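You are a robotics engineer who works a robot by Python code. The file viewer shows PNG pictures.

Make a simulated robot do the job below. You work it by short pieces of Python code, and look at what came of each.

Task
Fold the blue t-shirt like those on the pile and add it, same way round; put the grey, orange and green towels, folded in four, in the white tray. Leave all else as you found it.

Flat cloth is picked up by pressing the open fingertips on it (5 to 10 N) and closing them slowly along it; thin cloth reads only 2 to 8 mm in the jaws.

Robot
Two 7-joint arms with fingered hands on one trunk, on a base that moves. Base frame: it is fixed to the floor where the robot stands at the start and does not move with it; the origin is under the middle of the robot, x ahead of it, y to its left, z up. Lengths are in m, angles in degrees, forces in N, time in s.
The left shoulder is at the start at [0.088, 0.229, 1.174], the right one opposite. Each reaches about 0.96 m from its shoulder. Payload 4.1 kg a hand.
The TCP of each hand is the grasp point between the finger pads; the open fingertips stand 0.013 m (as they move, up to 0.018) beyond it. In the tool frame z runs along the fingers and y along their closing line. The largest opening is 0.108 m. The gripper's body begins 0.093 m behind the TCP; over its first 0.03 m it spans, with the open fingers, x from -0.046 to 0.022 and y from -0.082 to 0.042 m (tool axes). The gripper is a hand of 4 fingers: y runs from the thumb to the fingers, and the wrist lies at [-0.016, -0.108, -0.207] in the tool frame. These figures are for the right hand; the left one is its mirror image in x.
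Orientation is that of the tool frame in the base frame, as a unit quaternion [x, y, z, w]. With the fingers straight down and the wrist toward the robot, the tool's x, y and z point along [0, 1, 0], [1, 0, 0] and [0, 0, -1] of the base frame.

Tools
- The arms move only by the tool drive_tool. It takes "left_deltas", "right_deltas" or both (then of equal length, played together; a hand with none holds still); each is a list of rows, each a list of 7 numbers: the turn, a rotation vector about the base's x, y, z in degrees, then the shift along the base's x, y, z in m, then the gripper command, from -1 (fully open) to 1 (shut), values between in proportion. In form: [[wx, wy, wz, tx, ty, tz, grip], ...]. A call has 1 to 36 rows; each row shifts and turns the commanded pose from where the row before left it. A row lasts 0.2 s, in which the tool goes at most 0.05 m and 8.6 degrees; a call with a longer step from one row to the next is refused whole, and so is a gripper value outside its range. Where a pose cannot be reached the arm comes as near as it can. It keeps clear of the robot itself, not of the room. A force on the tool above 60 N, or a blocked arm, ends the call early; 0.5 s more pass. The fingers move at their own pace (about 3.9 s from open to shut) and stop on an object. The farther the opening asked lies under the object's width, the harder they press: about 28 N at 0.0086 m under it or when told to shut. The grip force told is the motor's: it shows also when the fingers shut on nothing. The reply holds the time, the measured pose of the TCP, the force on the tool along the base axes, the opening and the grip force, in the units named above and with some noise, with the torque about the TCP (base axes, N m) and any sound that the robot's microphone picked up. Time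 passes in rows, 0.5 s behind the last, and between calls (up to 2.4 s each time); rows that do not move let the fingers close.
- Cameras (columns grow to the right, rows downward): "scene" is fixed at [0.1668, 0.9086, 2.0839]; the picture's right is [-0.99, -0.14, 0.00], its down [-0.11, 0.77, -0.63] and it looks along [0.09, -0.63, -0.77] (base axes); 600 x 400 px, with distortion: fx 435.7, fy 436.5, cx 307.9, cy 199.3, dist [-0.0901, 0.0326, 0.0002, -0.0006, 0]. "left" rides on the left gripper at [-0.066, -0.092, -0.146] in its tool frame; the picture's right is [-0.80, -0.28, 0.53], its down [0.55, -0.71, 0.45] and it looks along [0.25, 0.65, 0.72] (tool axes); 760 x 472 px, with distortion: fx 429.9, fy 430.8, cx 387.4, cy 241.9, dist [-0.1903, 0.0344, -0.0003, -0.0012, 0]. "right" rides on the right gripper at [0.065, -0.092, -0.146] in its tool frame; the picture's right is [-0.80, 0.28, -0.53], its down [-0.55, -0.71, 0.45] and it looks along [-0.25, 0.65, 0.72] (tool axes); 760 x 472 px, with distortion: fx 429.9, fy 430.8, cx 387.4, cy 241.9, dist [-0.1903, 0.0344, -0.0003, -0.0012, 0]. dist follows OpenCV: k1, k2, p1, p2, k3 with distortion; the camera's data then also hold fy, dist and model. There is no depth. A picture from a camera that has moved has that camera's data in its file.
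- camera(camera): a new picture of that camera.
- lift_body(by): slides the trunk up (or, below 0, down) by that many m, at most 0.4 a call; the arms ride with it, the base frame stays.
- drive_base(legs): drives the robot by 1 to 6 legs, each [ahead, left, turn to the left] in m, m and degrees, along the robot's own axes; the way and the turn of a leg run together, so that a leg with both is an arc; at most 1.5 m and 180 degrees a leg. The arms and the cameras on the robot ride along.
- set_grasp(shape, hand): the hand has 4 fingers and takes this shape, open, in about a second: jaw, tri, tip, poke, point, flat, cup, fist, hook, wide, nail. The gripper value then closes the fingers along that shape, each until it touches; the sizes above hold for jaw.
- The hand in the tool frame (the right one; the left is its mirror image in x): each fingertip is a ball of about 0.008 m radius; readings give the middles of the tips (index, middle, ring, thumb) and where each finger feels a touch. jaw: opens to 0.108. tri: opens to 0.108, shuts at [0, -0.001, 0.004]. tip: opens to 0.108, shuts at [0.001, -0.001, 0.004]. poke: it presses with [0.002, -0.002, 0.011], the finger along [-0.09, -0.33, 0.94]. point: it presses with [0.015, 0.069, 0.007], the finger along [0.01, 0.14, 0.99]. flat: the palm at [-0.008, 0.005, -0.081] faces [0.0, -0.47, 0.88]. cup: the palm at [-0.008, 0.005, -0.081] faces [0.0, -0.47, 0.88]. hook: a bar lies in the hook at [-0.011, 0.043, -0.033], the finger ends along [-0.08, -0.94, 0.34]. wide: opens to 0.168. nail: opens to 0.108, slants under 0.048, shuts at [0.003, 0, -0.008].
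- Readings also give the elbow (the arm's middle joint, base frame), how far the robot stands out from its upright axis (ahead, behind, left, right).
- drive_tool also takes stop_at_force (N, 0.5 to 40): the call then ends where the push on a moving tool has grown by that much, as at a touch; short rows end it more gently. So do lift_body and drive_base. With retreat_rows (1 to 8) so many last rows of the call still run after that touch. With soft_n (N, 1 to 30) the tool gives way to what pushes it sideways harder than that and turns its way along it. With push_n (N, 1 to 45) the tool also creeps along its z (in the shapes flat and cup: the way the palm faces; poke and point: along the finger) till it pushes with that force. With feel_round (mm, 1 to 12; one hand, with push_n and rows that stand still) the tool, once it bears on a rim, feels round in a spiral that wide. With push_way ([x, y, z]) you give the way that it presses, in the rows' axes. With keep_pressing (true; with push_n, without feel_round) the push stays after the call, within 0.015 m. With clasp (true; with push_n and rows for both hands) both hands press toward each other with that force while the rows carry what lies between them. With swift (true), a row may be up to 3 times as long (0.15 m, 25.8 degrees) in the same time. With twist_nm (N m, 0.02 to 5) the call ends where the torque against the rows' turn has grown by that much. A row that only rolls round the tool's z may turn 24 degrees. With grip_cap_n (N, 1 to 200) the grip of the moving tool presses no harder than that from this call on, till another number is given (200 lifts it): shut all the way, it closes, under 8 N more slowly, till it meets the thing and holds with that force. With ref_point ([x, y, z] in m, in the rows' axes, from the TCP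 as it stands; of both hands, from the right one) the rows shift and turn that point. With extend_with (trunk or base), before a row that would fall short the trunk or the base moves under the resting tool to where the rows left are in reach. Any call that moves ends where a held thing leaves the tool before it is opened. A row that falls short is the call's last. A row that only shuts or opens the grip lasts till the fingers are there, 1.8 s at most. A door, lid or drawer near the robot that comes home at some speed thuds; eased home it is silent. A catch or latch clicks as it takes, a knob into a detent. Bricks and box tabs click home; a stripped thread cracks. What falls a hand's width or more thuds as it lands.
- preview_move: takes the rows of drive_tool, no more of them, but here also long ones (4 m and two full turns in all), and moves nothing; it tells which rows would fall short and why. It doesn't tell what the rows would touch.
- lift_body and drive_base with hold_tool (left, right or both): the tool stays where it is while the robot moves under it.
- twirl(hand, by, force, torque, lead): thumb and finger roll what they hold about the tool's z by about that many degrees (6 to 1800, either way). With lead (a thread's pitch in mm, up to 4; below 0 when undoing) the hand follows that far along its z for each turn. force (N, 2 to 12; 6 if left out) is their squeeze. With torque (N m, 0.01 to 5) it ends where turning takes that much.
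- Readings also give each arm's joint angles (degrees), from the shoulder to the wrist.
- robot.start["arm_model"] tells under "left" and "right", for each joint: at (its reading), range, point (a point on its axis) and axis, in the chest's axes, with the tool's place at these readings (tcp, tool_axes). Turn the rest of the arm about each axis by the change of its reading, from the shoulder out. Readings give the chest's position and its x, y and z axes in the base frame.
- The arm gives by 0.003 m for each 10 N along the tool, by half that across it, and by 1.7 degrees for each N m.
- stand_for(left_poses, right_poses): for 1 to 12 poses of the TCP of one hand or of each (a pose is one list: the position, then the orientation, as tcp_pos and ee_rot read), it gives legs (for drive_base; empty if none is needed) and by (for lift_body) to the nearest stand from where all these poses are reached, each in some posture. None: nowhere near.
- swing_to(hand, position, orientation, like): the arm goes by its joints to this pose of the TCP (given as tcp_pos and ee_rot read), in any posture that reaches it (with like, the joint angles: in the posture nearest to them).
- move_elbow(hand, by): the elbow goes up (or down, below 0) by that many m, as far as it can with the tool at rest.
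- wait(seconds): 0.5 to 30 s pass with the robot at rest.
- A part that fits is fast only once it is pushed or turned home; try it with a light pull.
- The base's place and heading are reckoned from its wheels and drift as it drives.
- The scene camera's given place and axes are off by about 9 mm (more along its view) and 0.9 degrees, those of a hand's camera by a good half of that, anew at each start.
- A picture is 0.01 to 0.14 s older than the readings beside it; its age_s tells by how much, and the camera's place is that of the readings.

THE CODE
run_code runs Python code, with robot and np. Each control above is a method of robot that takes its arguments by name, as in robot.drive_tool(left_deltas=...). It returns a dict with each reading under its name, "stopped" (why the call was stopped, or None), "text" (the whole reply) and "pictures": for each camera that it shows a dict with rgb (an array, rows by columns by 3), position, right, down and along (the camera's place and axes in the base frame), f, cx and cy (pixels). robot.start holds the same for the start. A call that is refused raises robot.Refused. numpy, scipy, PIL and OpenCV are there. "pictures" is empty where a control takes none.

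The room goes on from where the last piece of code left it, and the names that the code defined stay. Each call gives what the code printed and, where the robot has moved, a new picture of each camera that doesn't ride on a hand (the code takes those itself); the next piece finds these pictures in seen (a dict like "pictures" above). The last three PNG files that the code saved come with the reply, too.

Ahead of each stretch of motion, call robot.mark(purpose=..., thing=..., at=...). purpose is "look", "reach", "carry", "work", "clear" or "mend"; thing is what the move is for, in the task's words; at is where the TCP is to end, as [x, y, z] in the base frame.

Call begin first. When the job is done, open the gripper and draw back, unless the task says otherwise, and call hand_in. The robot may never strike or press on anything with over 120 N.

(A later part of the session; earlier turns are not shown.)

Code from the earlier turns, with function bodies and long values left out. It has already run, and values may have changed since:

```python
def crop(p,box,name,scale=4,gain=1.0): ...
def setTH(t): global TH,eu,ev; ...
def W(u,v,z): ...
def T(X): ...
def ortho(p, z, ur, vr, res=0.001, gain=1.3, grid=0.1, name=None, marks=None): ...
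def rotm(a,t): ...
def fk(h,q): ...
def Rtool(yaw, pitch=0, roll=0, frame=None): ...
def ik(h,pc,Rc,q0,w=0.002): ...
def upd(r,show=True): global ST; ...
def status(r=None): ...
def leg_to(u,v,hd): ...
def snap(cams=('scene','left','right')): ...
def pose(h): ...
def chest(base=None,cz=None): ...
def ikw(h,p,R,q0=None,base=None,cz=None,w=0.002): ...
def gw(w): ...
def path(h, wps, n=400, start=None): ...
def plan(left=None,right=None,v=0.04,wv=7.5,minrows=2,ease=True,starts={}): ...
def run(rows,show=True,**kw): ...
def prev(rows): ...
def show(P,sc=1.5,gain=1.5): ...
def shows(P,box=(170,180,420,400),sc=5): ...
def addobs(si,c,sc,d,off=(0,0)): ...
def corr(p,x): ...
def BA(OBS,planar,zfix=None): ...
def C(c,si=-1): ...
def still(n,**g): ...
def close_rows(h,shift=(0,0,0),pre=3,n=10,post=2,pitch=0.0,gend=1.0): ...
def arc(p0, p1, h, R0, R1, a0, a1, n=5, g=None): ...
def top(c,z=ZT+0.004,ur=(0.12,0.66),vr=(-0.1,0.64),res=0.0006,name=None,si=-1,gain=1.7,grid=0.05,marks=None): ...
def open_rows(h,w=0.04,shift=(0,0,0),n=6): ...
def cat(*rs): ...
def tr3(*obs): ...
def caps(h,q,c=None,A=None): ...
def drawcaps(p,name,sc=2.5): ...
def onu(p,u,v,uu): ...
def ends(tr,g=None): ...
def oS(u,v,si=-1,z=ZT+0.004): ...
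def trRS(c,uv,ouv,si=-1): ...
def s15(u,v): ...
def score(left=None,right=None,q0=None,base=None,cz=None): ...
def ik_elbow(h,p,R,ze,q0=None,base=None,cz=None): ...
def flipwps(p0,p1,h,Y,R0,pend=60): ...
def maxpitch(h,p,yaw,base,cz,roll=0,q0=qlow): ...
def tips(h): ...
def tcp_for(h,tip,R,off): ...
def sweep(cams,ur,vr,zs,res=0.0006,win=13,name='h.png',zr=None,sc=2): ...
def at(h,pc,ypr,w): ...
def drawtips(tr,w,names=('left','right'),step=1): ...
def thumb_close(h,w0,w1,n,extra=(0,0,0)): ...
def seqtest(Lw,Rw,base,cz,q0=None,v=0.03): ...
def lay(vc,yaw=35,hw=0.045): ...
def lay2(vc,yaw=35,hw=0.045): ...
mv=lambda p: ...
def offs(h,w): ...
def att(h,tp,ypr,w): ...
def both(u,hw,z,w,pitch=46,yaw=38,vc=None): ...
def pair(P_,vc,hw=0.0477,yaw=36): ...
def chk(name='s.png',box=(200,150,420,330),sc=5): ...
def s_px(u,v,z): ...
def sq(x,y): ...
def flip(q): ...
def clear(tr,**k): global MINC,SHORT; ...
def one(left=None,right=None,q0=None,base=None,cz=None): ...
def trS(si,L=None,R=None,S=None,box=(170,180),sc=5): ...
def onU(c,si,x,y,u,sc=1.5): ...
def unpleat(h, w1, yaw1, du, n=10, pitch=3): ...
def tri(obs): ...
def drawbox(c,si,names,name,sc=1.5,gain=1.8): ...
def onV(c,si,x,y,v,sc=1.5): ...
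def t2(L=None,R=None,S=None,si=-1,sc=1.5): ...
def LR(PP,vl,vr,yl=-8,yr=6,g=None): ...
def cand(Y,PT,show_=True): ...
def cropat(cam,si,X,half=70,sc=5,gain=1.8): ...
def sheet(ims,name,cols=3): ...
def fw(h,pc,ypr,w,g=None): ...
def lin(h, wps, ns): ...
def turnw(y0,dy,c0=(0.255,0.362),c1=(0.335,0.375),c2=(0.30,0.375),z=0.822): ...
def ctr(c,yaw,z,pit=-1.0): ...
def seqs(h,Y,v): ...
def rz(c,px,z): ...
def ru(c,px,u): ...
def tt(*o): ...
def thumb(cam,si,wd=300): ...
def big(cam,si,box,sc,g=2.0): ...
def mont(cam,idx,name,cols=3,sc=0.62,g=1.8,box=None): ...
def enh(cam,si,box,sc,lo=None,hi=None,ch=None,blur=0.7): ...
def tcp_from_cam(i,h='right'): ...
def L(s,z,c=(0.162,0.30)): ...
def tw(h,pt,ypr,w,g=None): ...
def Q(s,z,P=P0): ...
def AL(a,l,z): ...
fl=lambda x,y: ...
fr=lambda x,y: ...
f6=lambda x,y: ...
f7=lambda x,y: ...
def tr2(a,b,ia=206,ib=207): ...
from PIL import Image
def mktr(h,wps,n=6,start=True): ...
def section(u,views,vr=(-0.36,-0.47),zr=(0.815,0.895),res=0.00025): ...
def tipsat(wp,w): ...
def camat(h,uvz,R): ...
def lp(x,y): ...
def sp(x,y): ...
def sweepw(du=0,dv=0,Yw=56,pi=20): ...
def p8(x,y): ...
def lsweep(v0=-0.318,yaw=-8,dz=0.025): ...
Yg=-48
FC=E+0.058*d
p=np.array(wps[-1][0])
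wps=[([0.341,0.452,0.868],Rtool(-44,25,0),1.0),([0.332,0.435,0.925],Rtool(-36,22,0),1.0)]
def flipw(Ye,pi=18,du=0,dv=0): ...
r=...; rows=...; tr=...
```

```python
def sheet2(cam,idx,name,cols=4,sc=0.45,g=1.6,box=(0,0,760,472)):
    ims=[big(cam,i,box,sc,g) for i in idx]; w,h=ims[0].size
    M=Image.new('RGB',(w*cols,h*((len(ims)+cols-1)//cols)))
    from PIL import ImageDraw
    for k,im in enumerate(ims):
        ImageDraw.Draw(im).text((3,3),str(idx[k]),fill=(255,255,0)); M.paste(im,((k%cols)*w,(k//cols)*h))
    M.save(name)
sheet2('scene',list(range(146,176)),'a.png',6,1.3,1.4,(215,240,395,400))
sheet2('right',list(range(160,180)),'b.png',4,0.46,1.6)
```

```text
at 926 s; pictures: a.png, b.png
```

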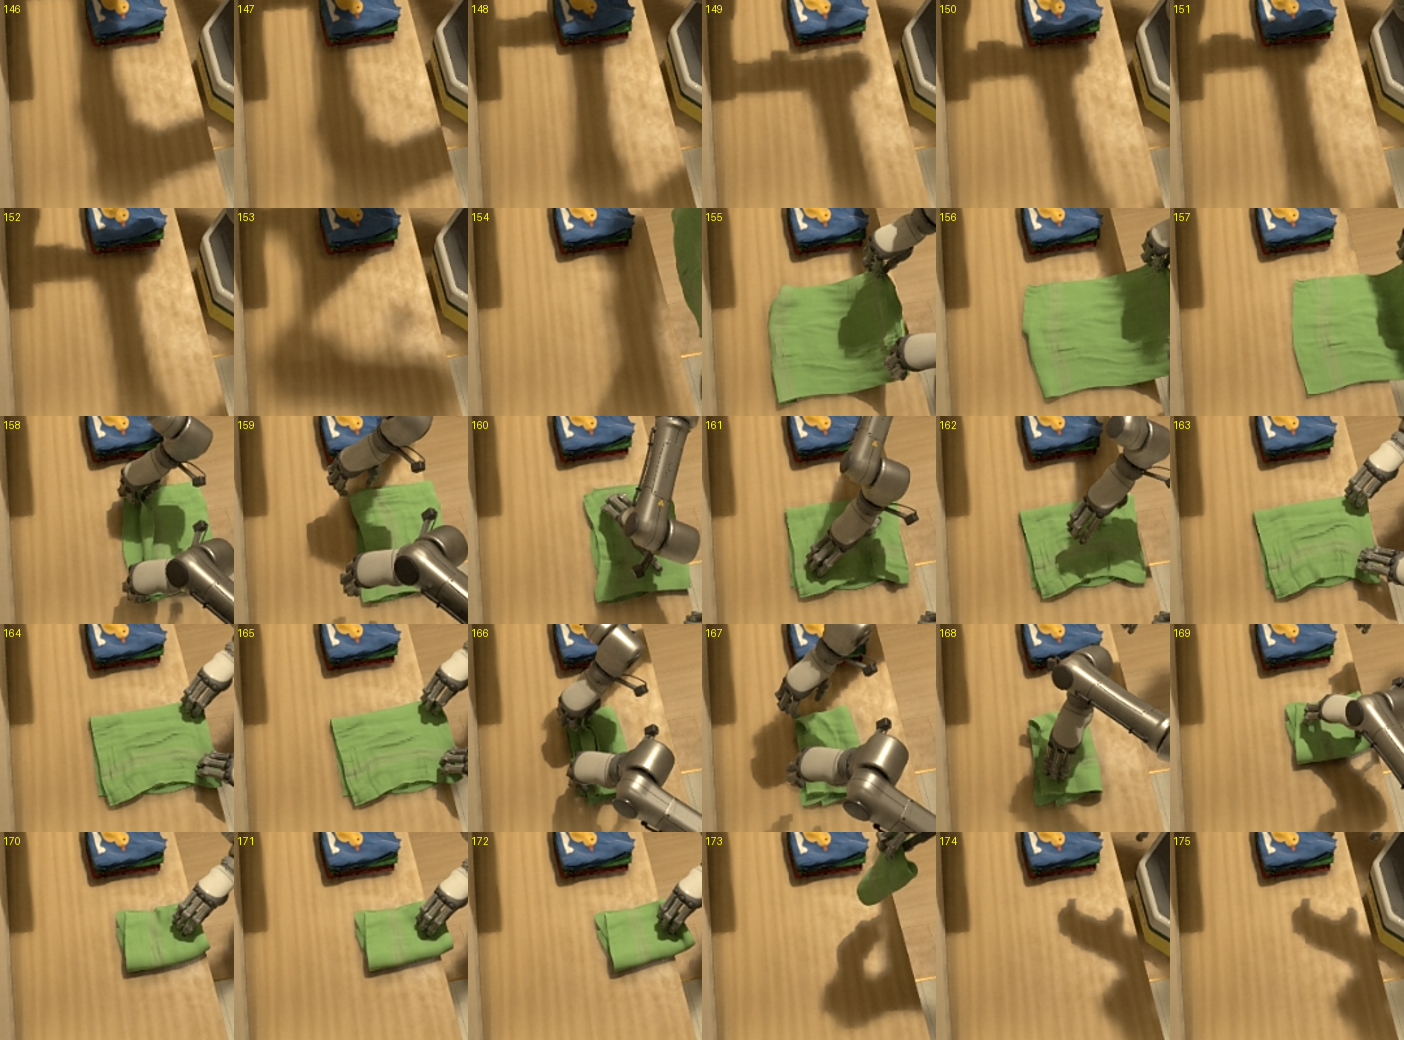

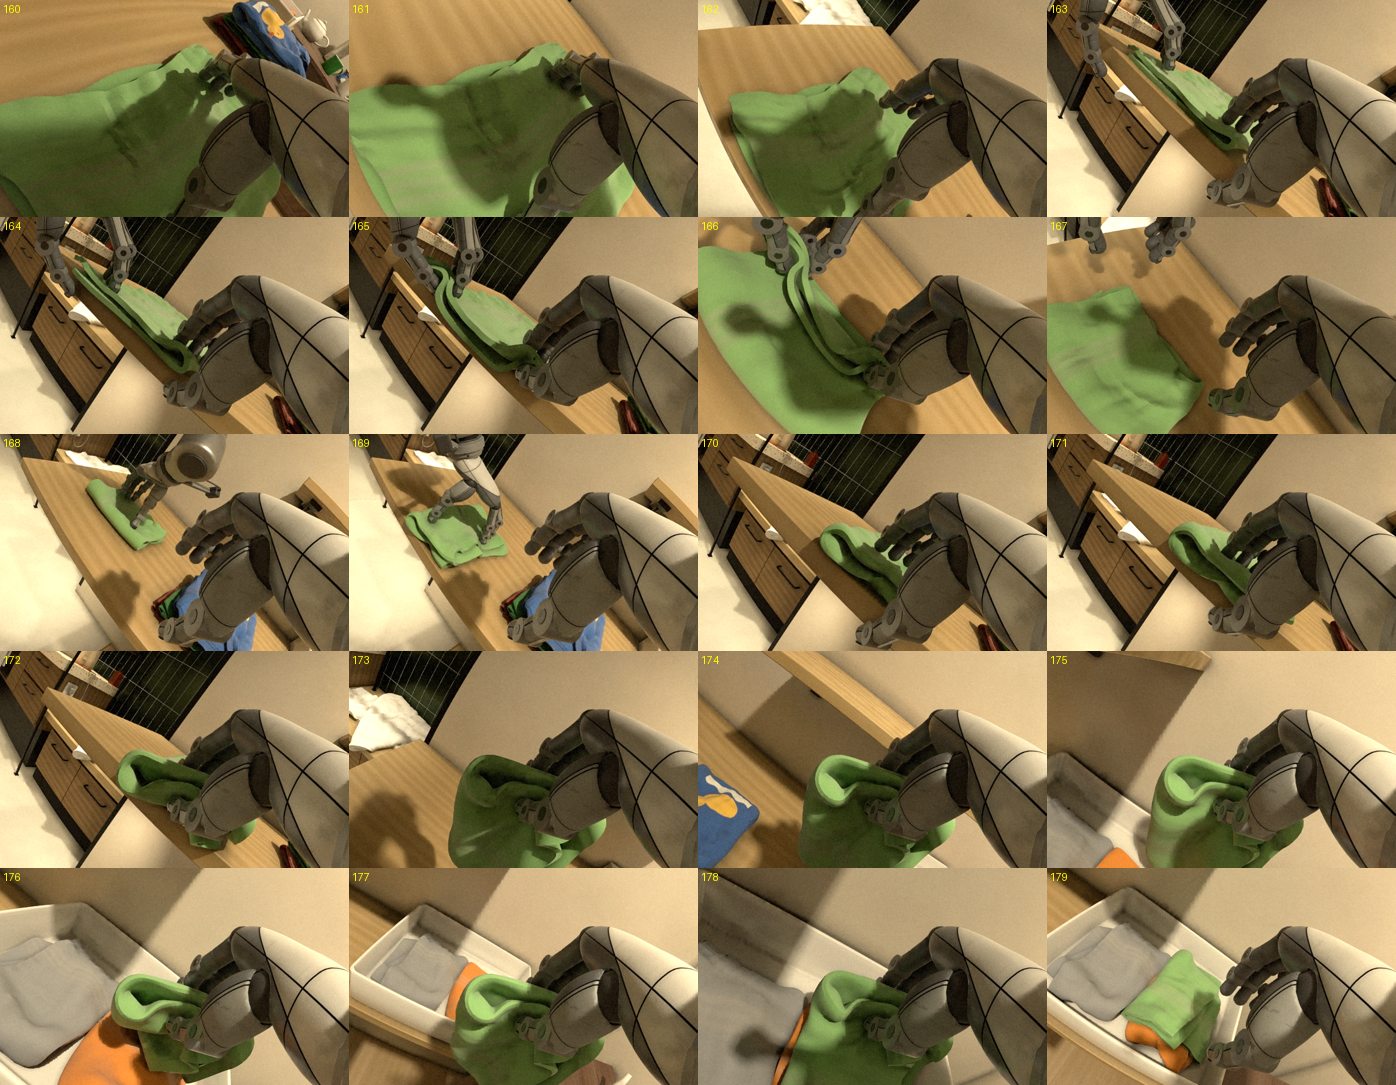

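```python
wps=[([0.32,0.44,1.0],Rtool(-40,20,0),1.0),([0.295,0.455,1.065],Rtool(-45,18,0),1.0)]
sw=[([0.305,0.43,1.0],Rtool(-50,16,0),1.0),([0.33,0.38,0.935],Rtool(-55,16,0),1.0),([0.36,0.31,0.875],Rtool(-58,17,0),1.0),([0.385,0.25,0.838],Rtool(-58,17,0),1.0)]
rows,tr=lin('right',wps+sw,[3,3,3,3,3,3]); clear(tr); r=prev(rows)
ok='every row' in r['text']
rows,tr=lin('right',wps,[3,3])
if ok:
    robot.mark(purpose='mend',thing='green towel',at=list(W(*wps[-1][0])))
    run(rows)
    P=snap(); big('right',-1,(100,180,600,472),2.5,2.2).save('a.png'); big('left',-1,(340,60,580,320),4.5,2.2).save('b.png'); shows(P,(220,260,400,400),6)
```

```text
n 19 short {} {} {'right': array([  85.,   18.,  -89.,   51., -134.,   94.,  -68.])}
18 rows; every row is in reach
right fingertips at the last pose, as now bent (base frame): [[0.307, 0.354, 0.837], [0.296, 0.339, 0.838], [0.28, 0.33, 0.839], [0.288, 0.361, 0.835]]
t=927.6 stopped=None
 L uvz=[0.0296 0.7295 1.0201] w=0.0803 gf=0.0 F=[-2.3  0.  -1.8] q=[  29  129  -53  127 -147  -31 -117] elb=[-0.35  0.91  1.37]
 R uvz=[0.2948 0.4562 1.0649] w=0.0090 gf=15.9 F=[ 2.1  0.6 -2.5] q=[ 112    8  -88   56 -116  106  -73] elb=[0.05 0.25 1.3 ]
 base uv=[-0.381  0.356] hd=17.8 chest z=1.155
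snap 237
at 928 s; pictures: scene, a.png, b.png, s.png
```

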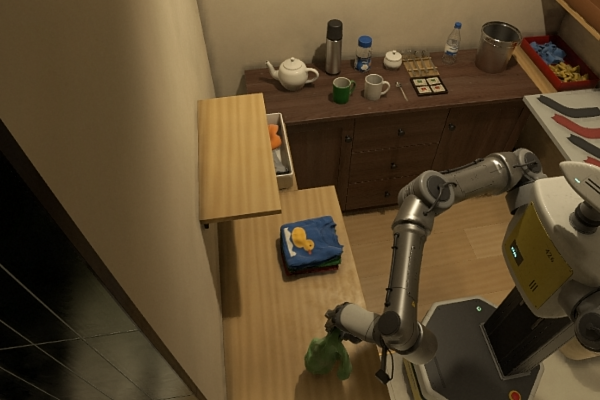

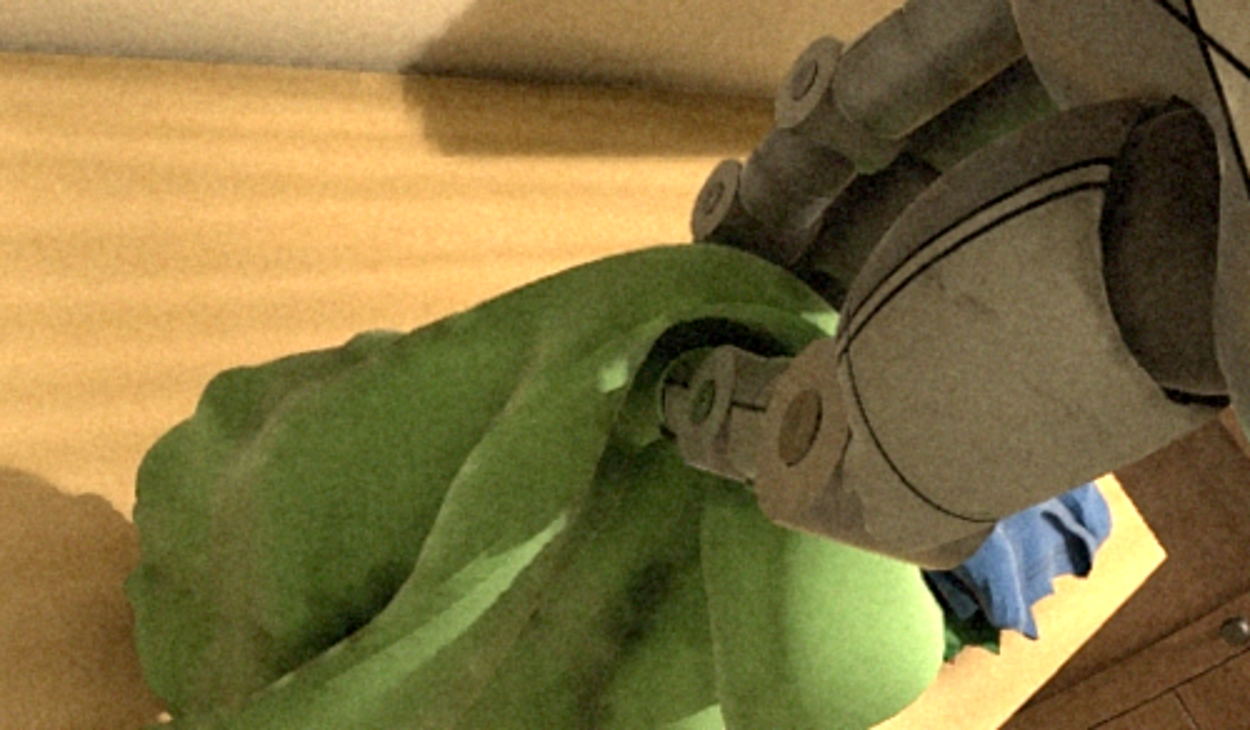

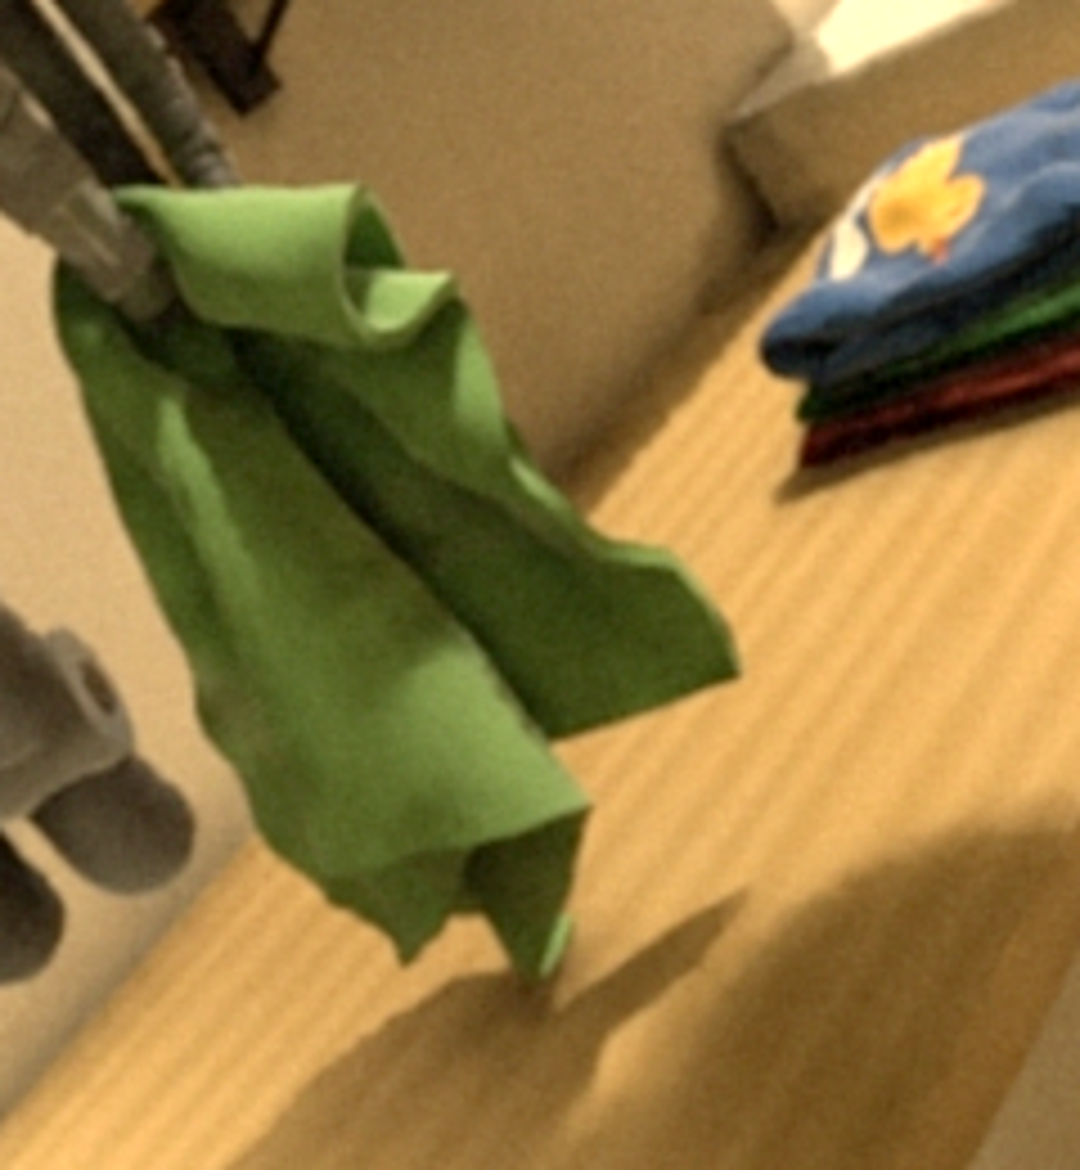

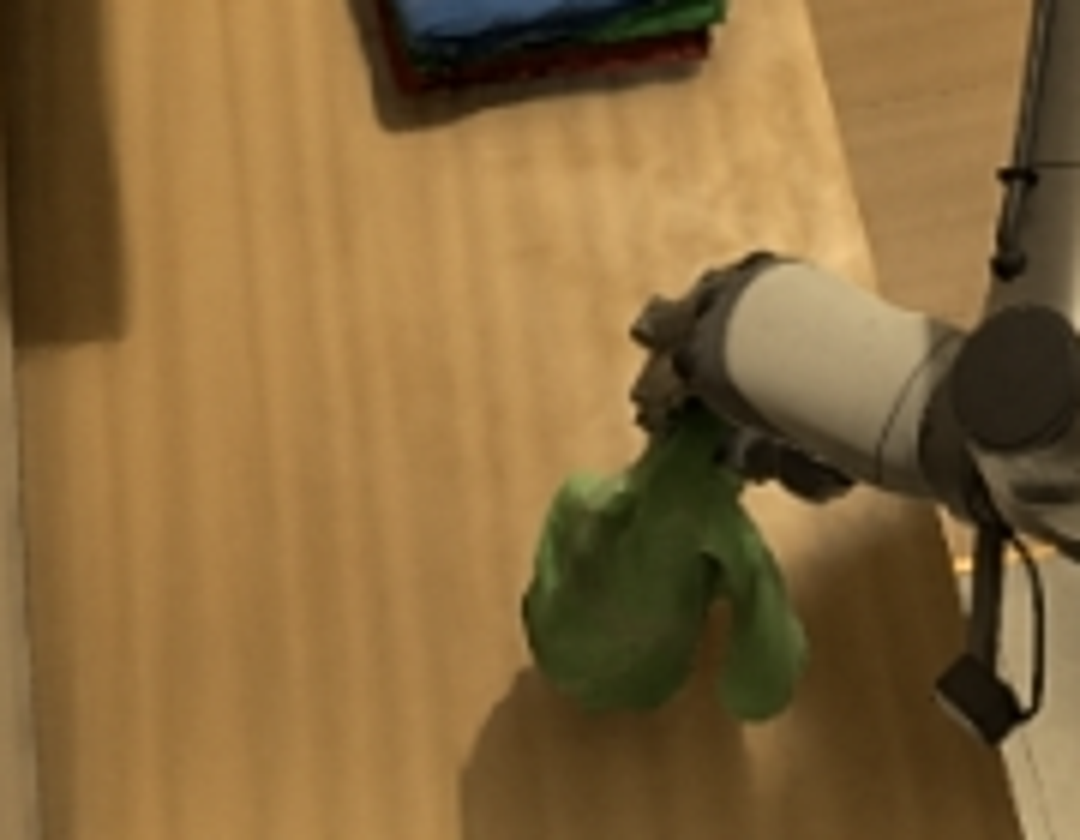

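```python
sw=[([0.318,0.433,1.005],Rtool(-45,16,0),1.0),([0.348,0.403,0.945],Rtool(-45,16,0),1.0),([0.39,0.361,0.89],Rtool(-45,17,0),1.0),([0.435,0.316,0.857],Rtool(-45,17,0),1.0),([0.47,0.281,0.838],Rtool(-45,17,0),1.0)]
rows,tr=lin('right',sw,[3,3,3,3,3]); clear(tr); r=prev(rows)
if 'every row' in r['text'] and MINC>0.01:
    robot.mark(purpose='mend',thing='green towel',at=list(W(*sw[-1][0])))
    run(rows); print(tips('right'))
    P=snap(); big('right',-1,(100,180,600,472),2.5,2.2).save('a.png'); big('left',-1,(380,140,580,320),5.5,2.2).save('b.png'); shows(P,(220,260,400,400),6)
```

```text
n 16 short {} {} {'right': array([  87.,    5.,  -94.,   20., -129.,   70.,  -88.])}
15 rows; every row is in reach
right fingertips at the last pose, as now bent (base frame): [[0.378, 0.412, 0.838], [0.371, 0.394, 0.838], [0.358, 0.382, 0.839], [0.359, 0.413, 0.835]]
t=933.4 stopped=None
 L uvz=[0.0296 0.7295 1.0201] w=0.0803 gf=0.0 F=[-1.6  0.1 -2.3] q=[  29  129  -53  127 -147  -32 -117] elb=[-0.35  0.91  1.37]
 R uvz=[0.4707 0.2809 0.8383] w=0.0090 gf=16.1 F=[-1.1  1.6  1.3] q=[  88    7  -96   23 -127   71  -86] elb=[0.08 0.21 1.13]
 base uv=[-0.381  0.356] hd=17.8 chest z=1.155
[array([0.4849, 0.2784, 0.8378]), array([0.4731, 0.2643, 0.8384]), array([0.4574, 0.2563, 0.8392]), array([0.4665, 0.2861, 0.8359])]
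snap 238
at 934 s; pictures: scene, a.png, b.png, s.png
```

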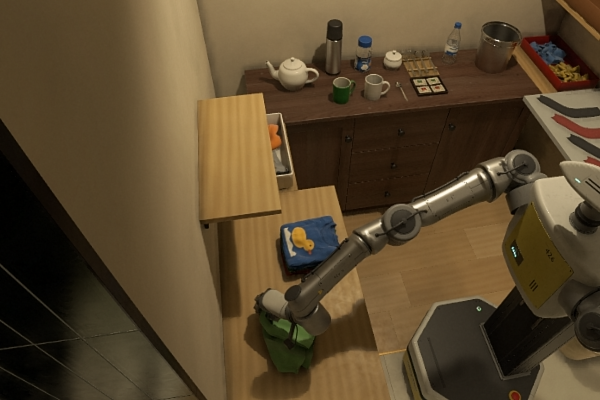

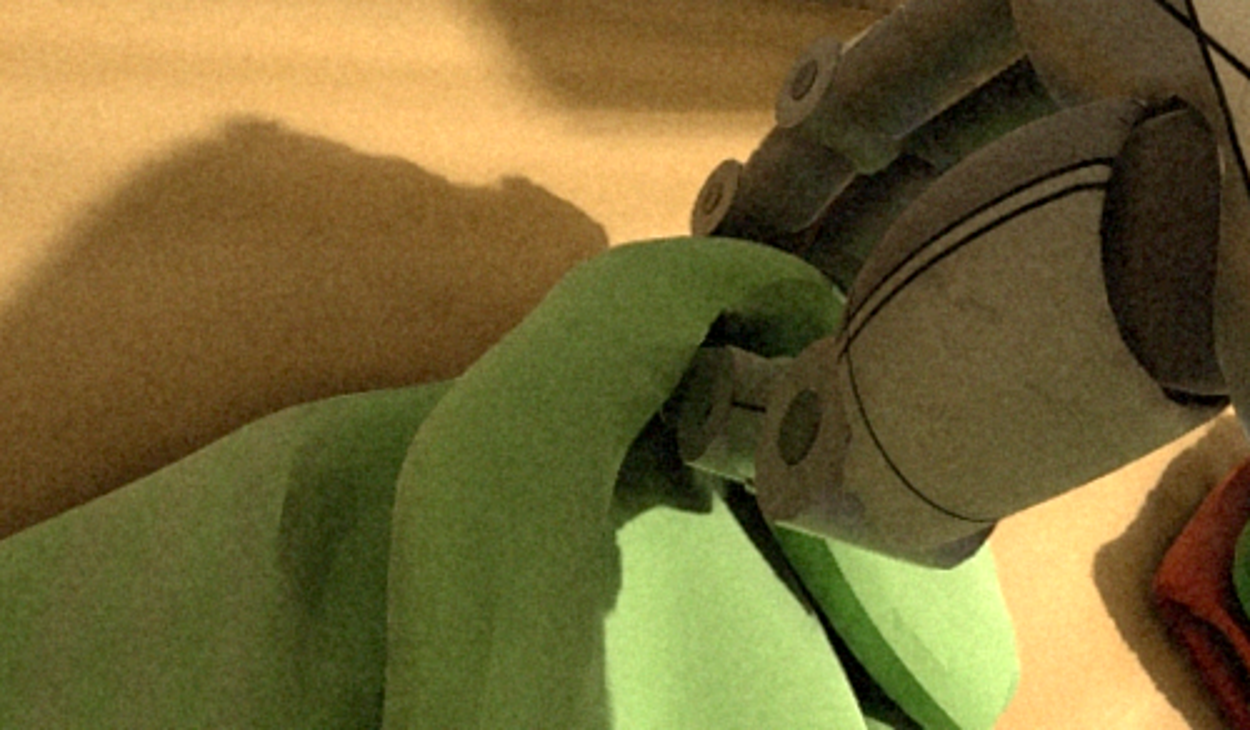

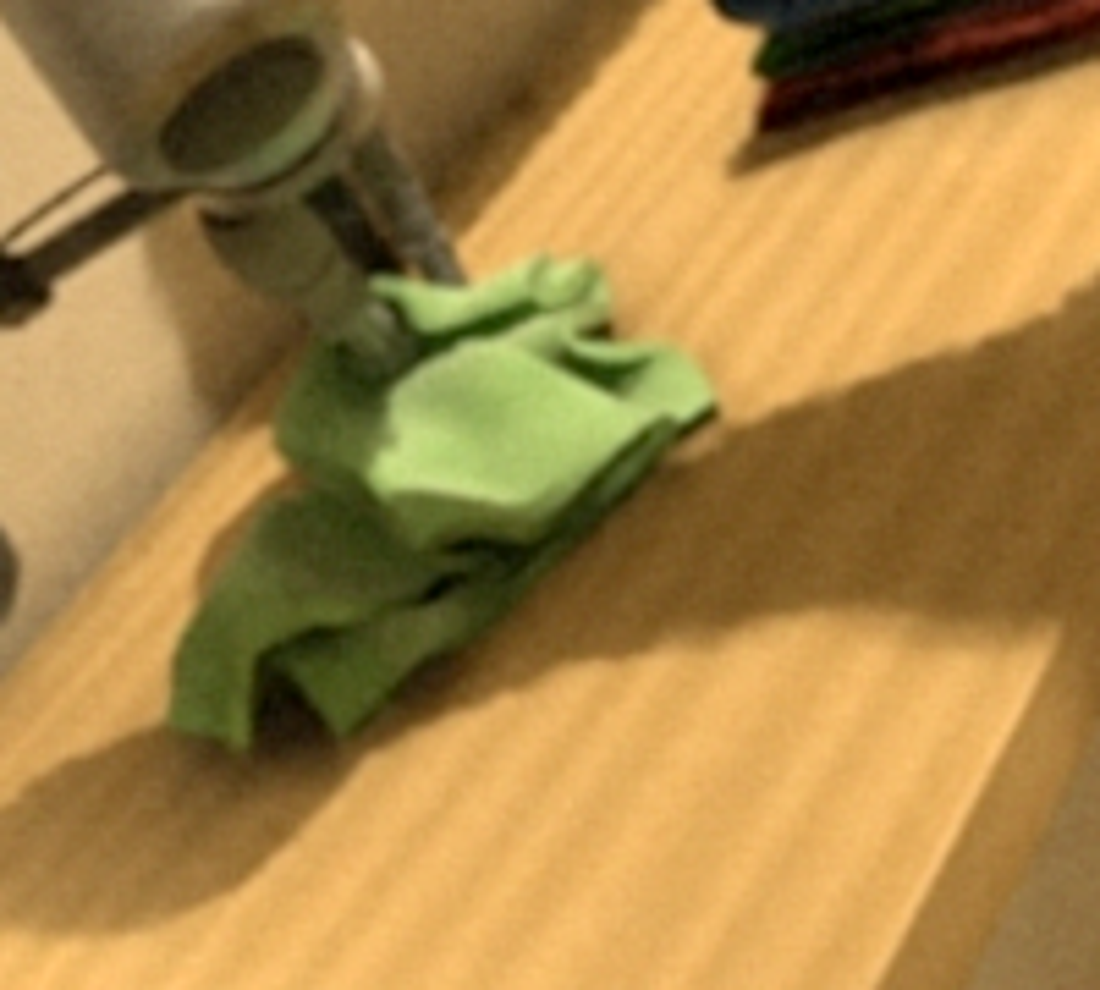

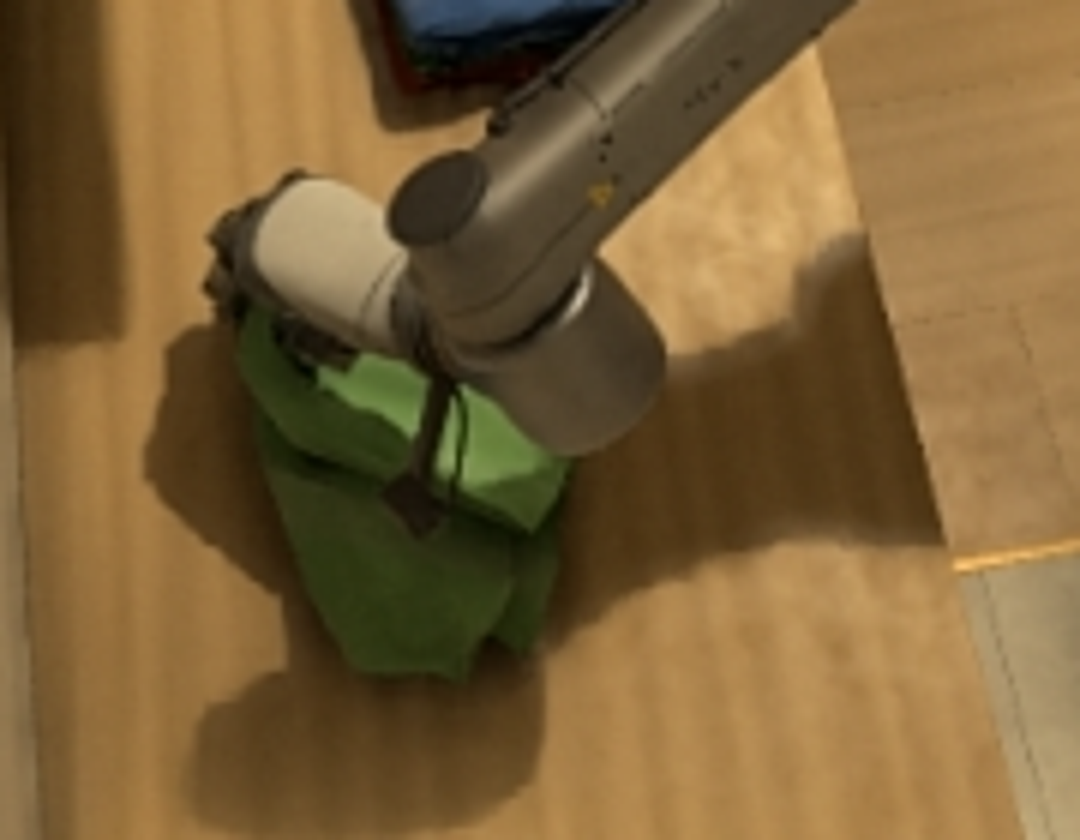

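```python
th=tips('right')[3]
d=np.array([np.cos(np.radians(-45)),np.sin(np.radians(-45)),0])
wps=[tw('right',th+[0,0,0.002],(-45,17,0),0.03),tw('right',th+0.02*d+[0,0,0.004],(-45,19,0),0.04),tw('right',th+0.028*d+[0,0,0.05],(-43,19,0),0.04),
     ([0.43,0.265,0.95],Rtool(-18,12,0),gw(0.05)),([0.375,0.27,0.975],Rtool(8,6,0),gw(0.05))]
rows,tr=lin('right',wps,[4,2,3,4,4])
clear(tr); r=prev(rows)
if MINC>0.008 and 'every row' in r['text']:
    robot.mark(purpose='clear',thing='green towel',at=list(W(*wps[-1][0])))
    run(rows)
    P=snap(); big('right',-1,(0,100,460,472),2.6,2.0).save('a.png'); big('left',-1,(380,140,580,320),5.5,2.2).save('b.png'); shows(P,(220,260,400,400),6)
```

```text
n 18 short {'right': ((0.002), (0.6), 6)} {} {'right': array([  76.,   43.,  -57.,   80., -126.,   68., -134.])}
17 rows; right hand would fall short: row 6 (row 6: joint 4 at its end (1 is at the shoulder); short by 0.013 m and 1.0 degrees; another posture of the arm reaches the last pose; with extend_with the robot looks for a place from which the rows are in reach)
right fingertips at the last pose, as now bent (base frame): [[0.282, 0.383, 0.972], [0.292, 0.367, 0.972], [0.295, 0.349, 0.975], [0.269, 0.368, 0.973]]
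at 934 s; pictures: scene
```

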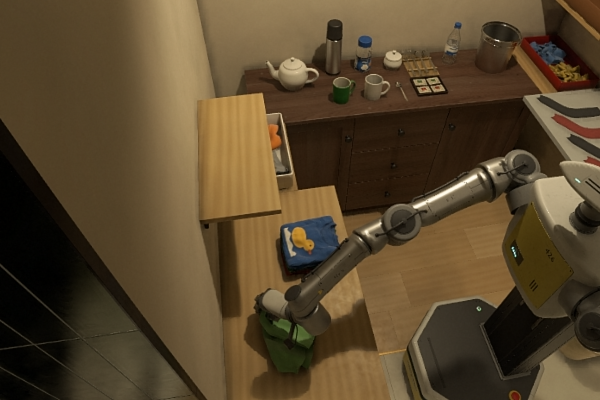

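```python
d2=np.array([np.cos(np.radians(-75)),np.sin(np.radians(-75)),0])
wps=[tw('right',th+[-0.002,0,0.002],(-45,17,0),0.028),tw('right',th+0.014*d2+[-0.002,0,0.006],(-45,18,0),0.034),tw('right',th+0.02*d2+[-0.003,0,0.05],(-43,18,0),0.036),
     ([0.43,0.265,0.95],Rtool(-18,12,0),gw(0.05)),([0.375,0.27,0.975],Rtool(8,6,0),gw(0.05))]
rows,tr=lin('right',wps,[4,2,3,4,4])
clear(tr); r=prev(rows)
if MINC>0.008 and 'every row' in r['text']:
    robot.mark(purpose='clear',thing='green towel',at=list(W(*wps[-1][0])))
    run(rows)
    P=snap(); big('right',-1,(0,100,460,472),2.6,2.0).save('a.png'); big('left',-1,(380,140,580,320),5.5,2.2).save('b.png'); shows(P,(220,260,400,400),6)
```

```text
n 18 short {} {} {'right': array([  96.,   47.,  -91.,   79., -110.,   50., -123.])}
17 rows; every row is in reach
right fingertips at the last pose, as now bent (base frame): [[0.282, 0.383, 0.972], [0.292, 0.366, 0.972], [0.294, 0.349, 0.975], [0.269, 0.367, 0.973]]
t=937.6 stopped=None
 L uvz=[0.0302 0.7297 1.0197] w=0.0803 gf=0.1 F=[-2.5  1.1 -2.3] q=[  29  129  -53  126 -147  -32 -117] elb=[-0.35  0.91  1.37]
 R uvz=[0.3746 0.2699 0.9758] w=0.0484 gf=0.1 F=[ 0.6 -0.3 -1.2] q=[  96   47  -91   80 -111   51 -122] elb=[ 0.05 -0.02  1.26]
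 base uv=[-0.381  0.356] hd=17.8 chest z=1.154
snap 239
at 938 s; pictures: scene, a.png, b.png, s.png
```

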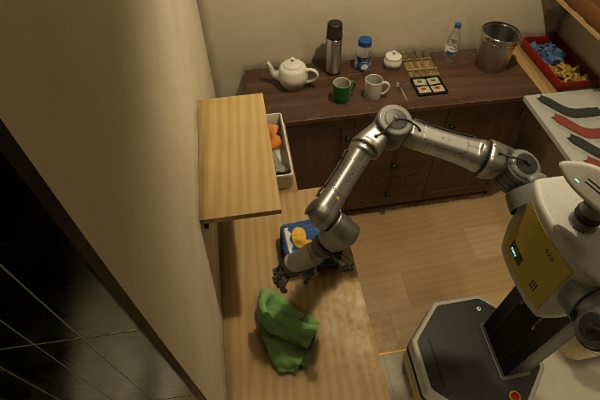

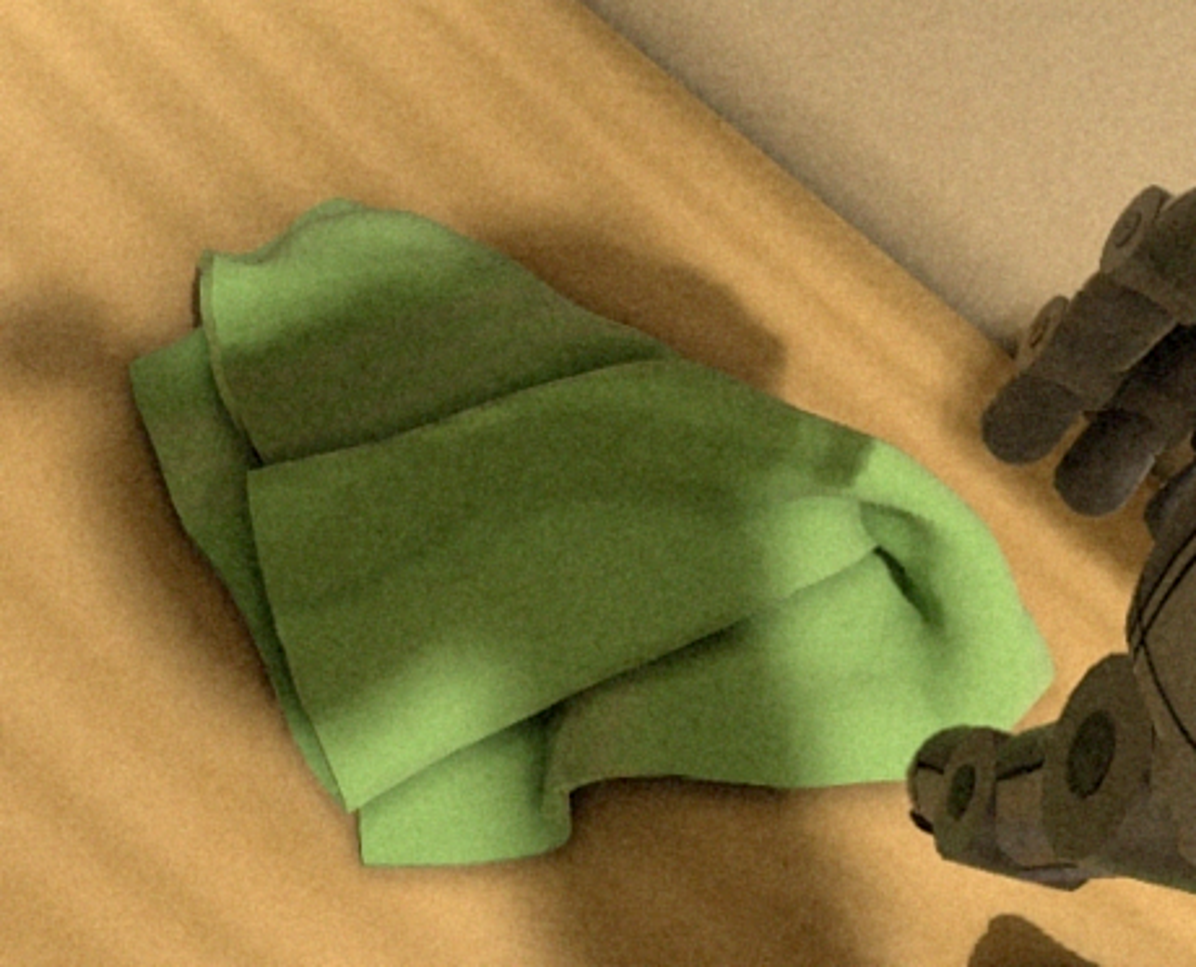

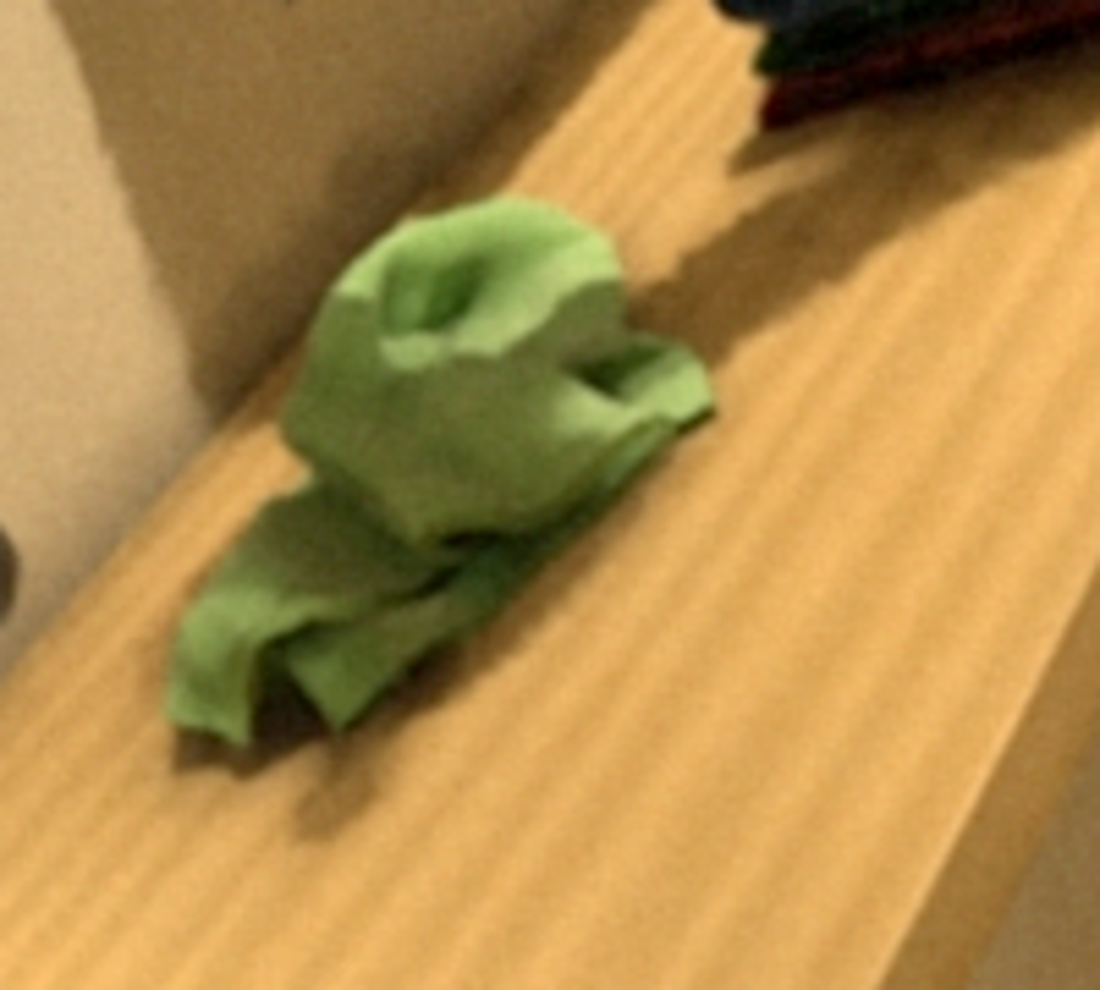

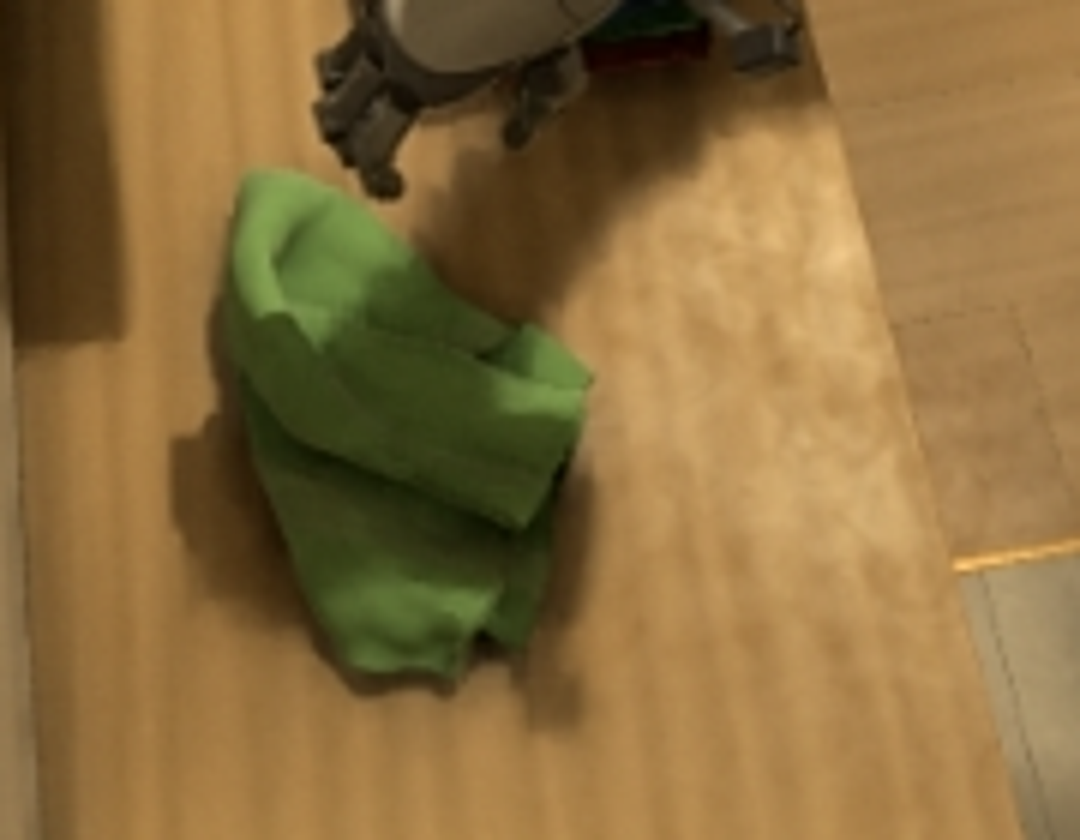

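```python
top('right',z=0.83,ur=(0.26,0.58),vr=(0.18,0.54),res=0.00035,name='a.png',si=239,gain=2.2)
top('scene',z=0.83,ur=(0.26,0.58),vr=(0.18,0.54),res=0.00035,name='b.png',si=239,gain=2.2)
big('right',239,(30,150,260,450),4.2,2.8).save('c.png')
def rp(x,y): return (x/2.6,100+y/2.6)
def lp(x,y): return (380+x/5.5,140+y/5.5)
for nm,a,b in [('A top near-left',(250,472),(415,540)),('B top near-right',(352,808),(672,420)),('C L12 hem',(362,862),(714,408)),('D',(132,365),(335,732)),('E',(205,255),(245,745)),('F',(335,200),(172,722)),('G closed',(1052,675),(505,197)),('H',(568,835),(690,345))]:
    print(nm,tri([('right',239,*rp(*a)),('left',239,*lp(*b))]))
```

```text
A top near-left (array([0.364, 0.408, 0.841]), [0.002, 0.002])
B top near-right (array([0.323, 0.338, 0.821]), [0.0016, 0.0016])
C L12 hem (array([0.315, 0.329, 0.817]), [0.0016, 0.0016])
D (array([0.374, 0.461, 0.817]), [0.0034, 0.0034])
E (array([0.407, 0.469, 0.823]), [0.0001, 0.0001])
F (array([0.448, 0.46 , 0.825]), [0.0003, 0.0003])
G closed (array([0.469, 0.2  , 0.843]), [0.0026, 0.0026])
H (array([0.349, 0.291, 0.817]), [0.0007, 0.0007])
at 938 s; pictures: a.png, b.png, c.png
```

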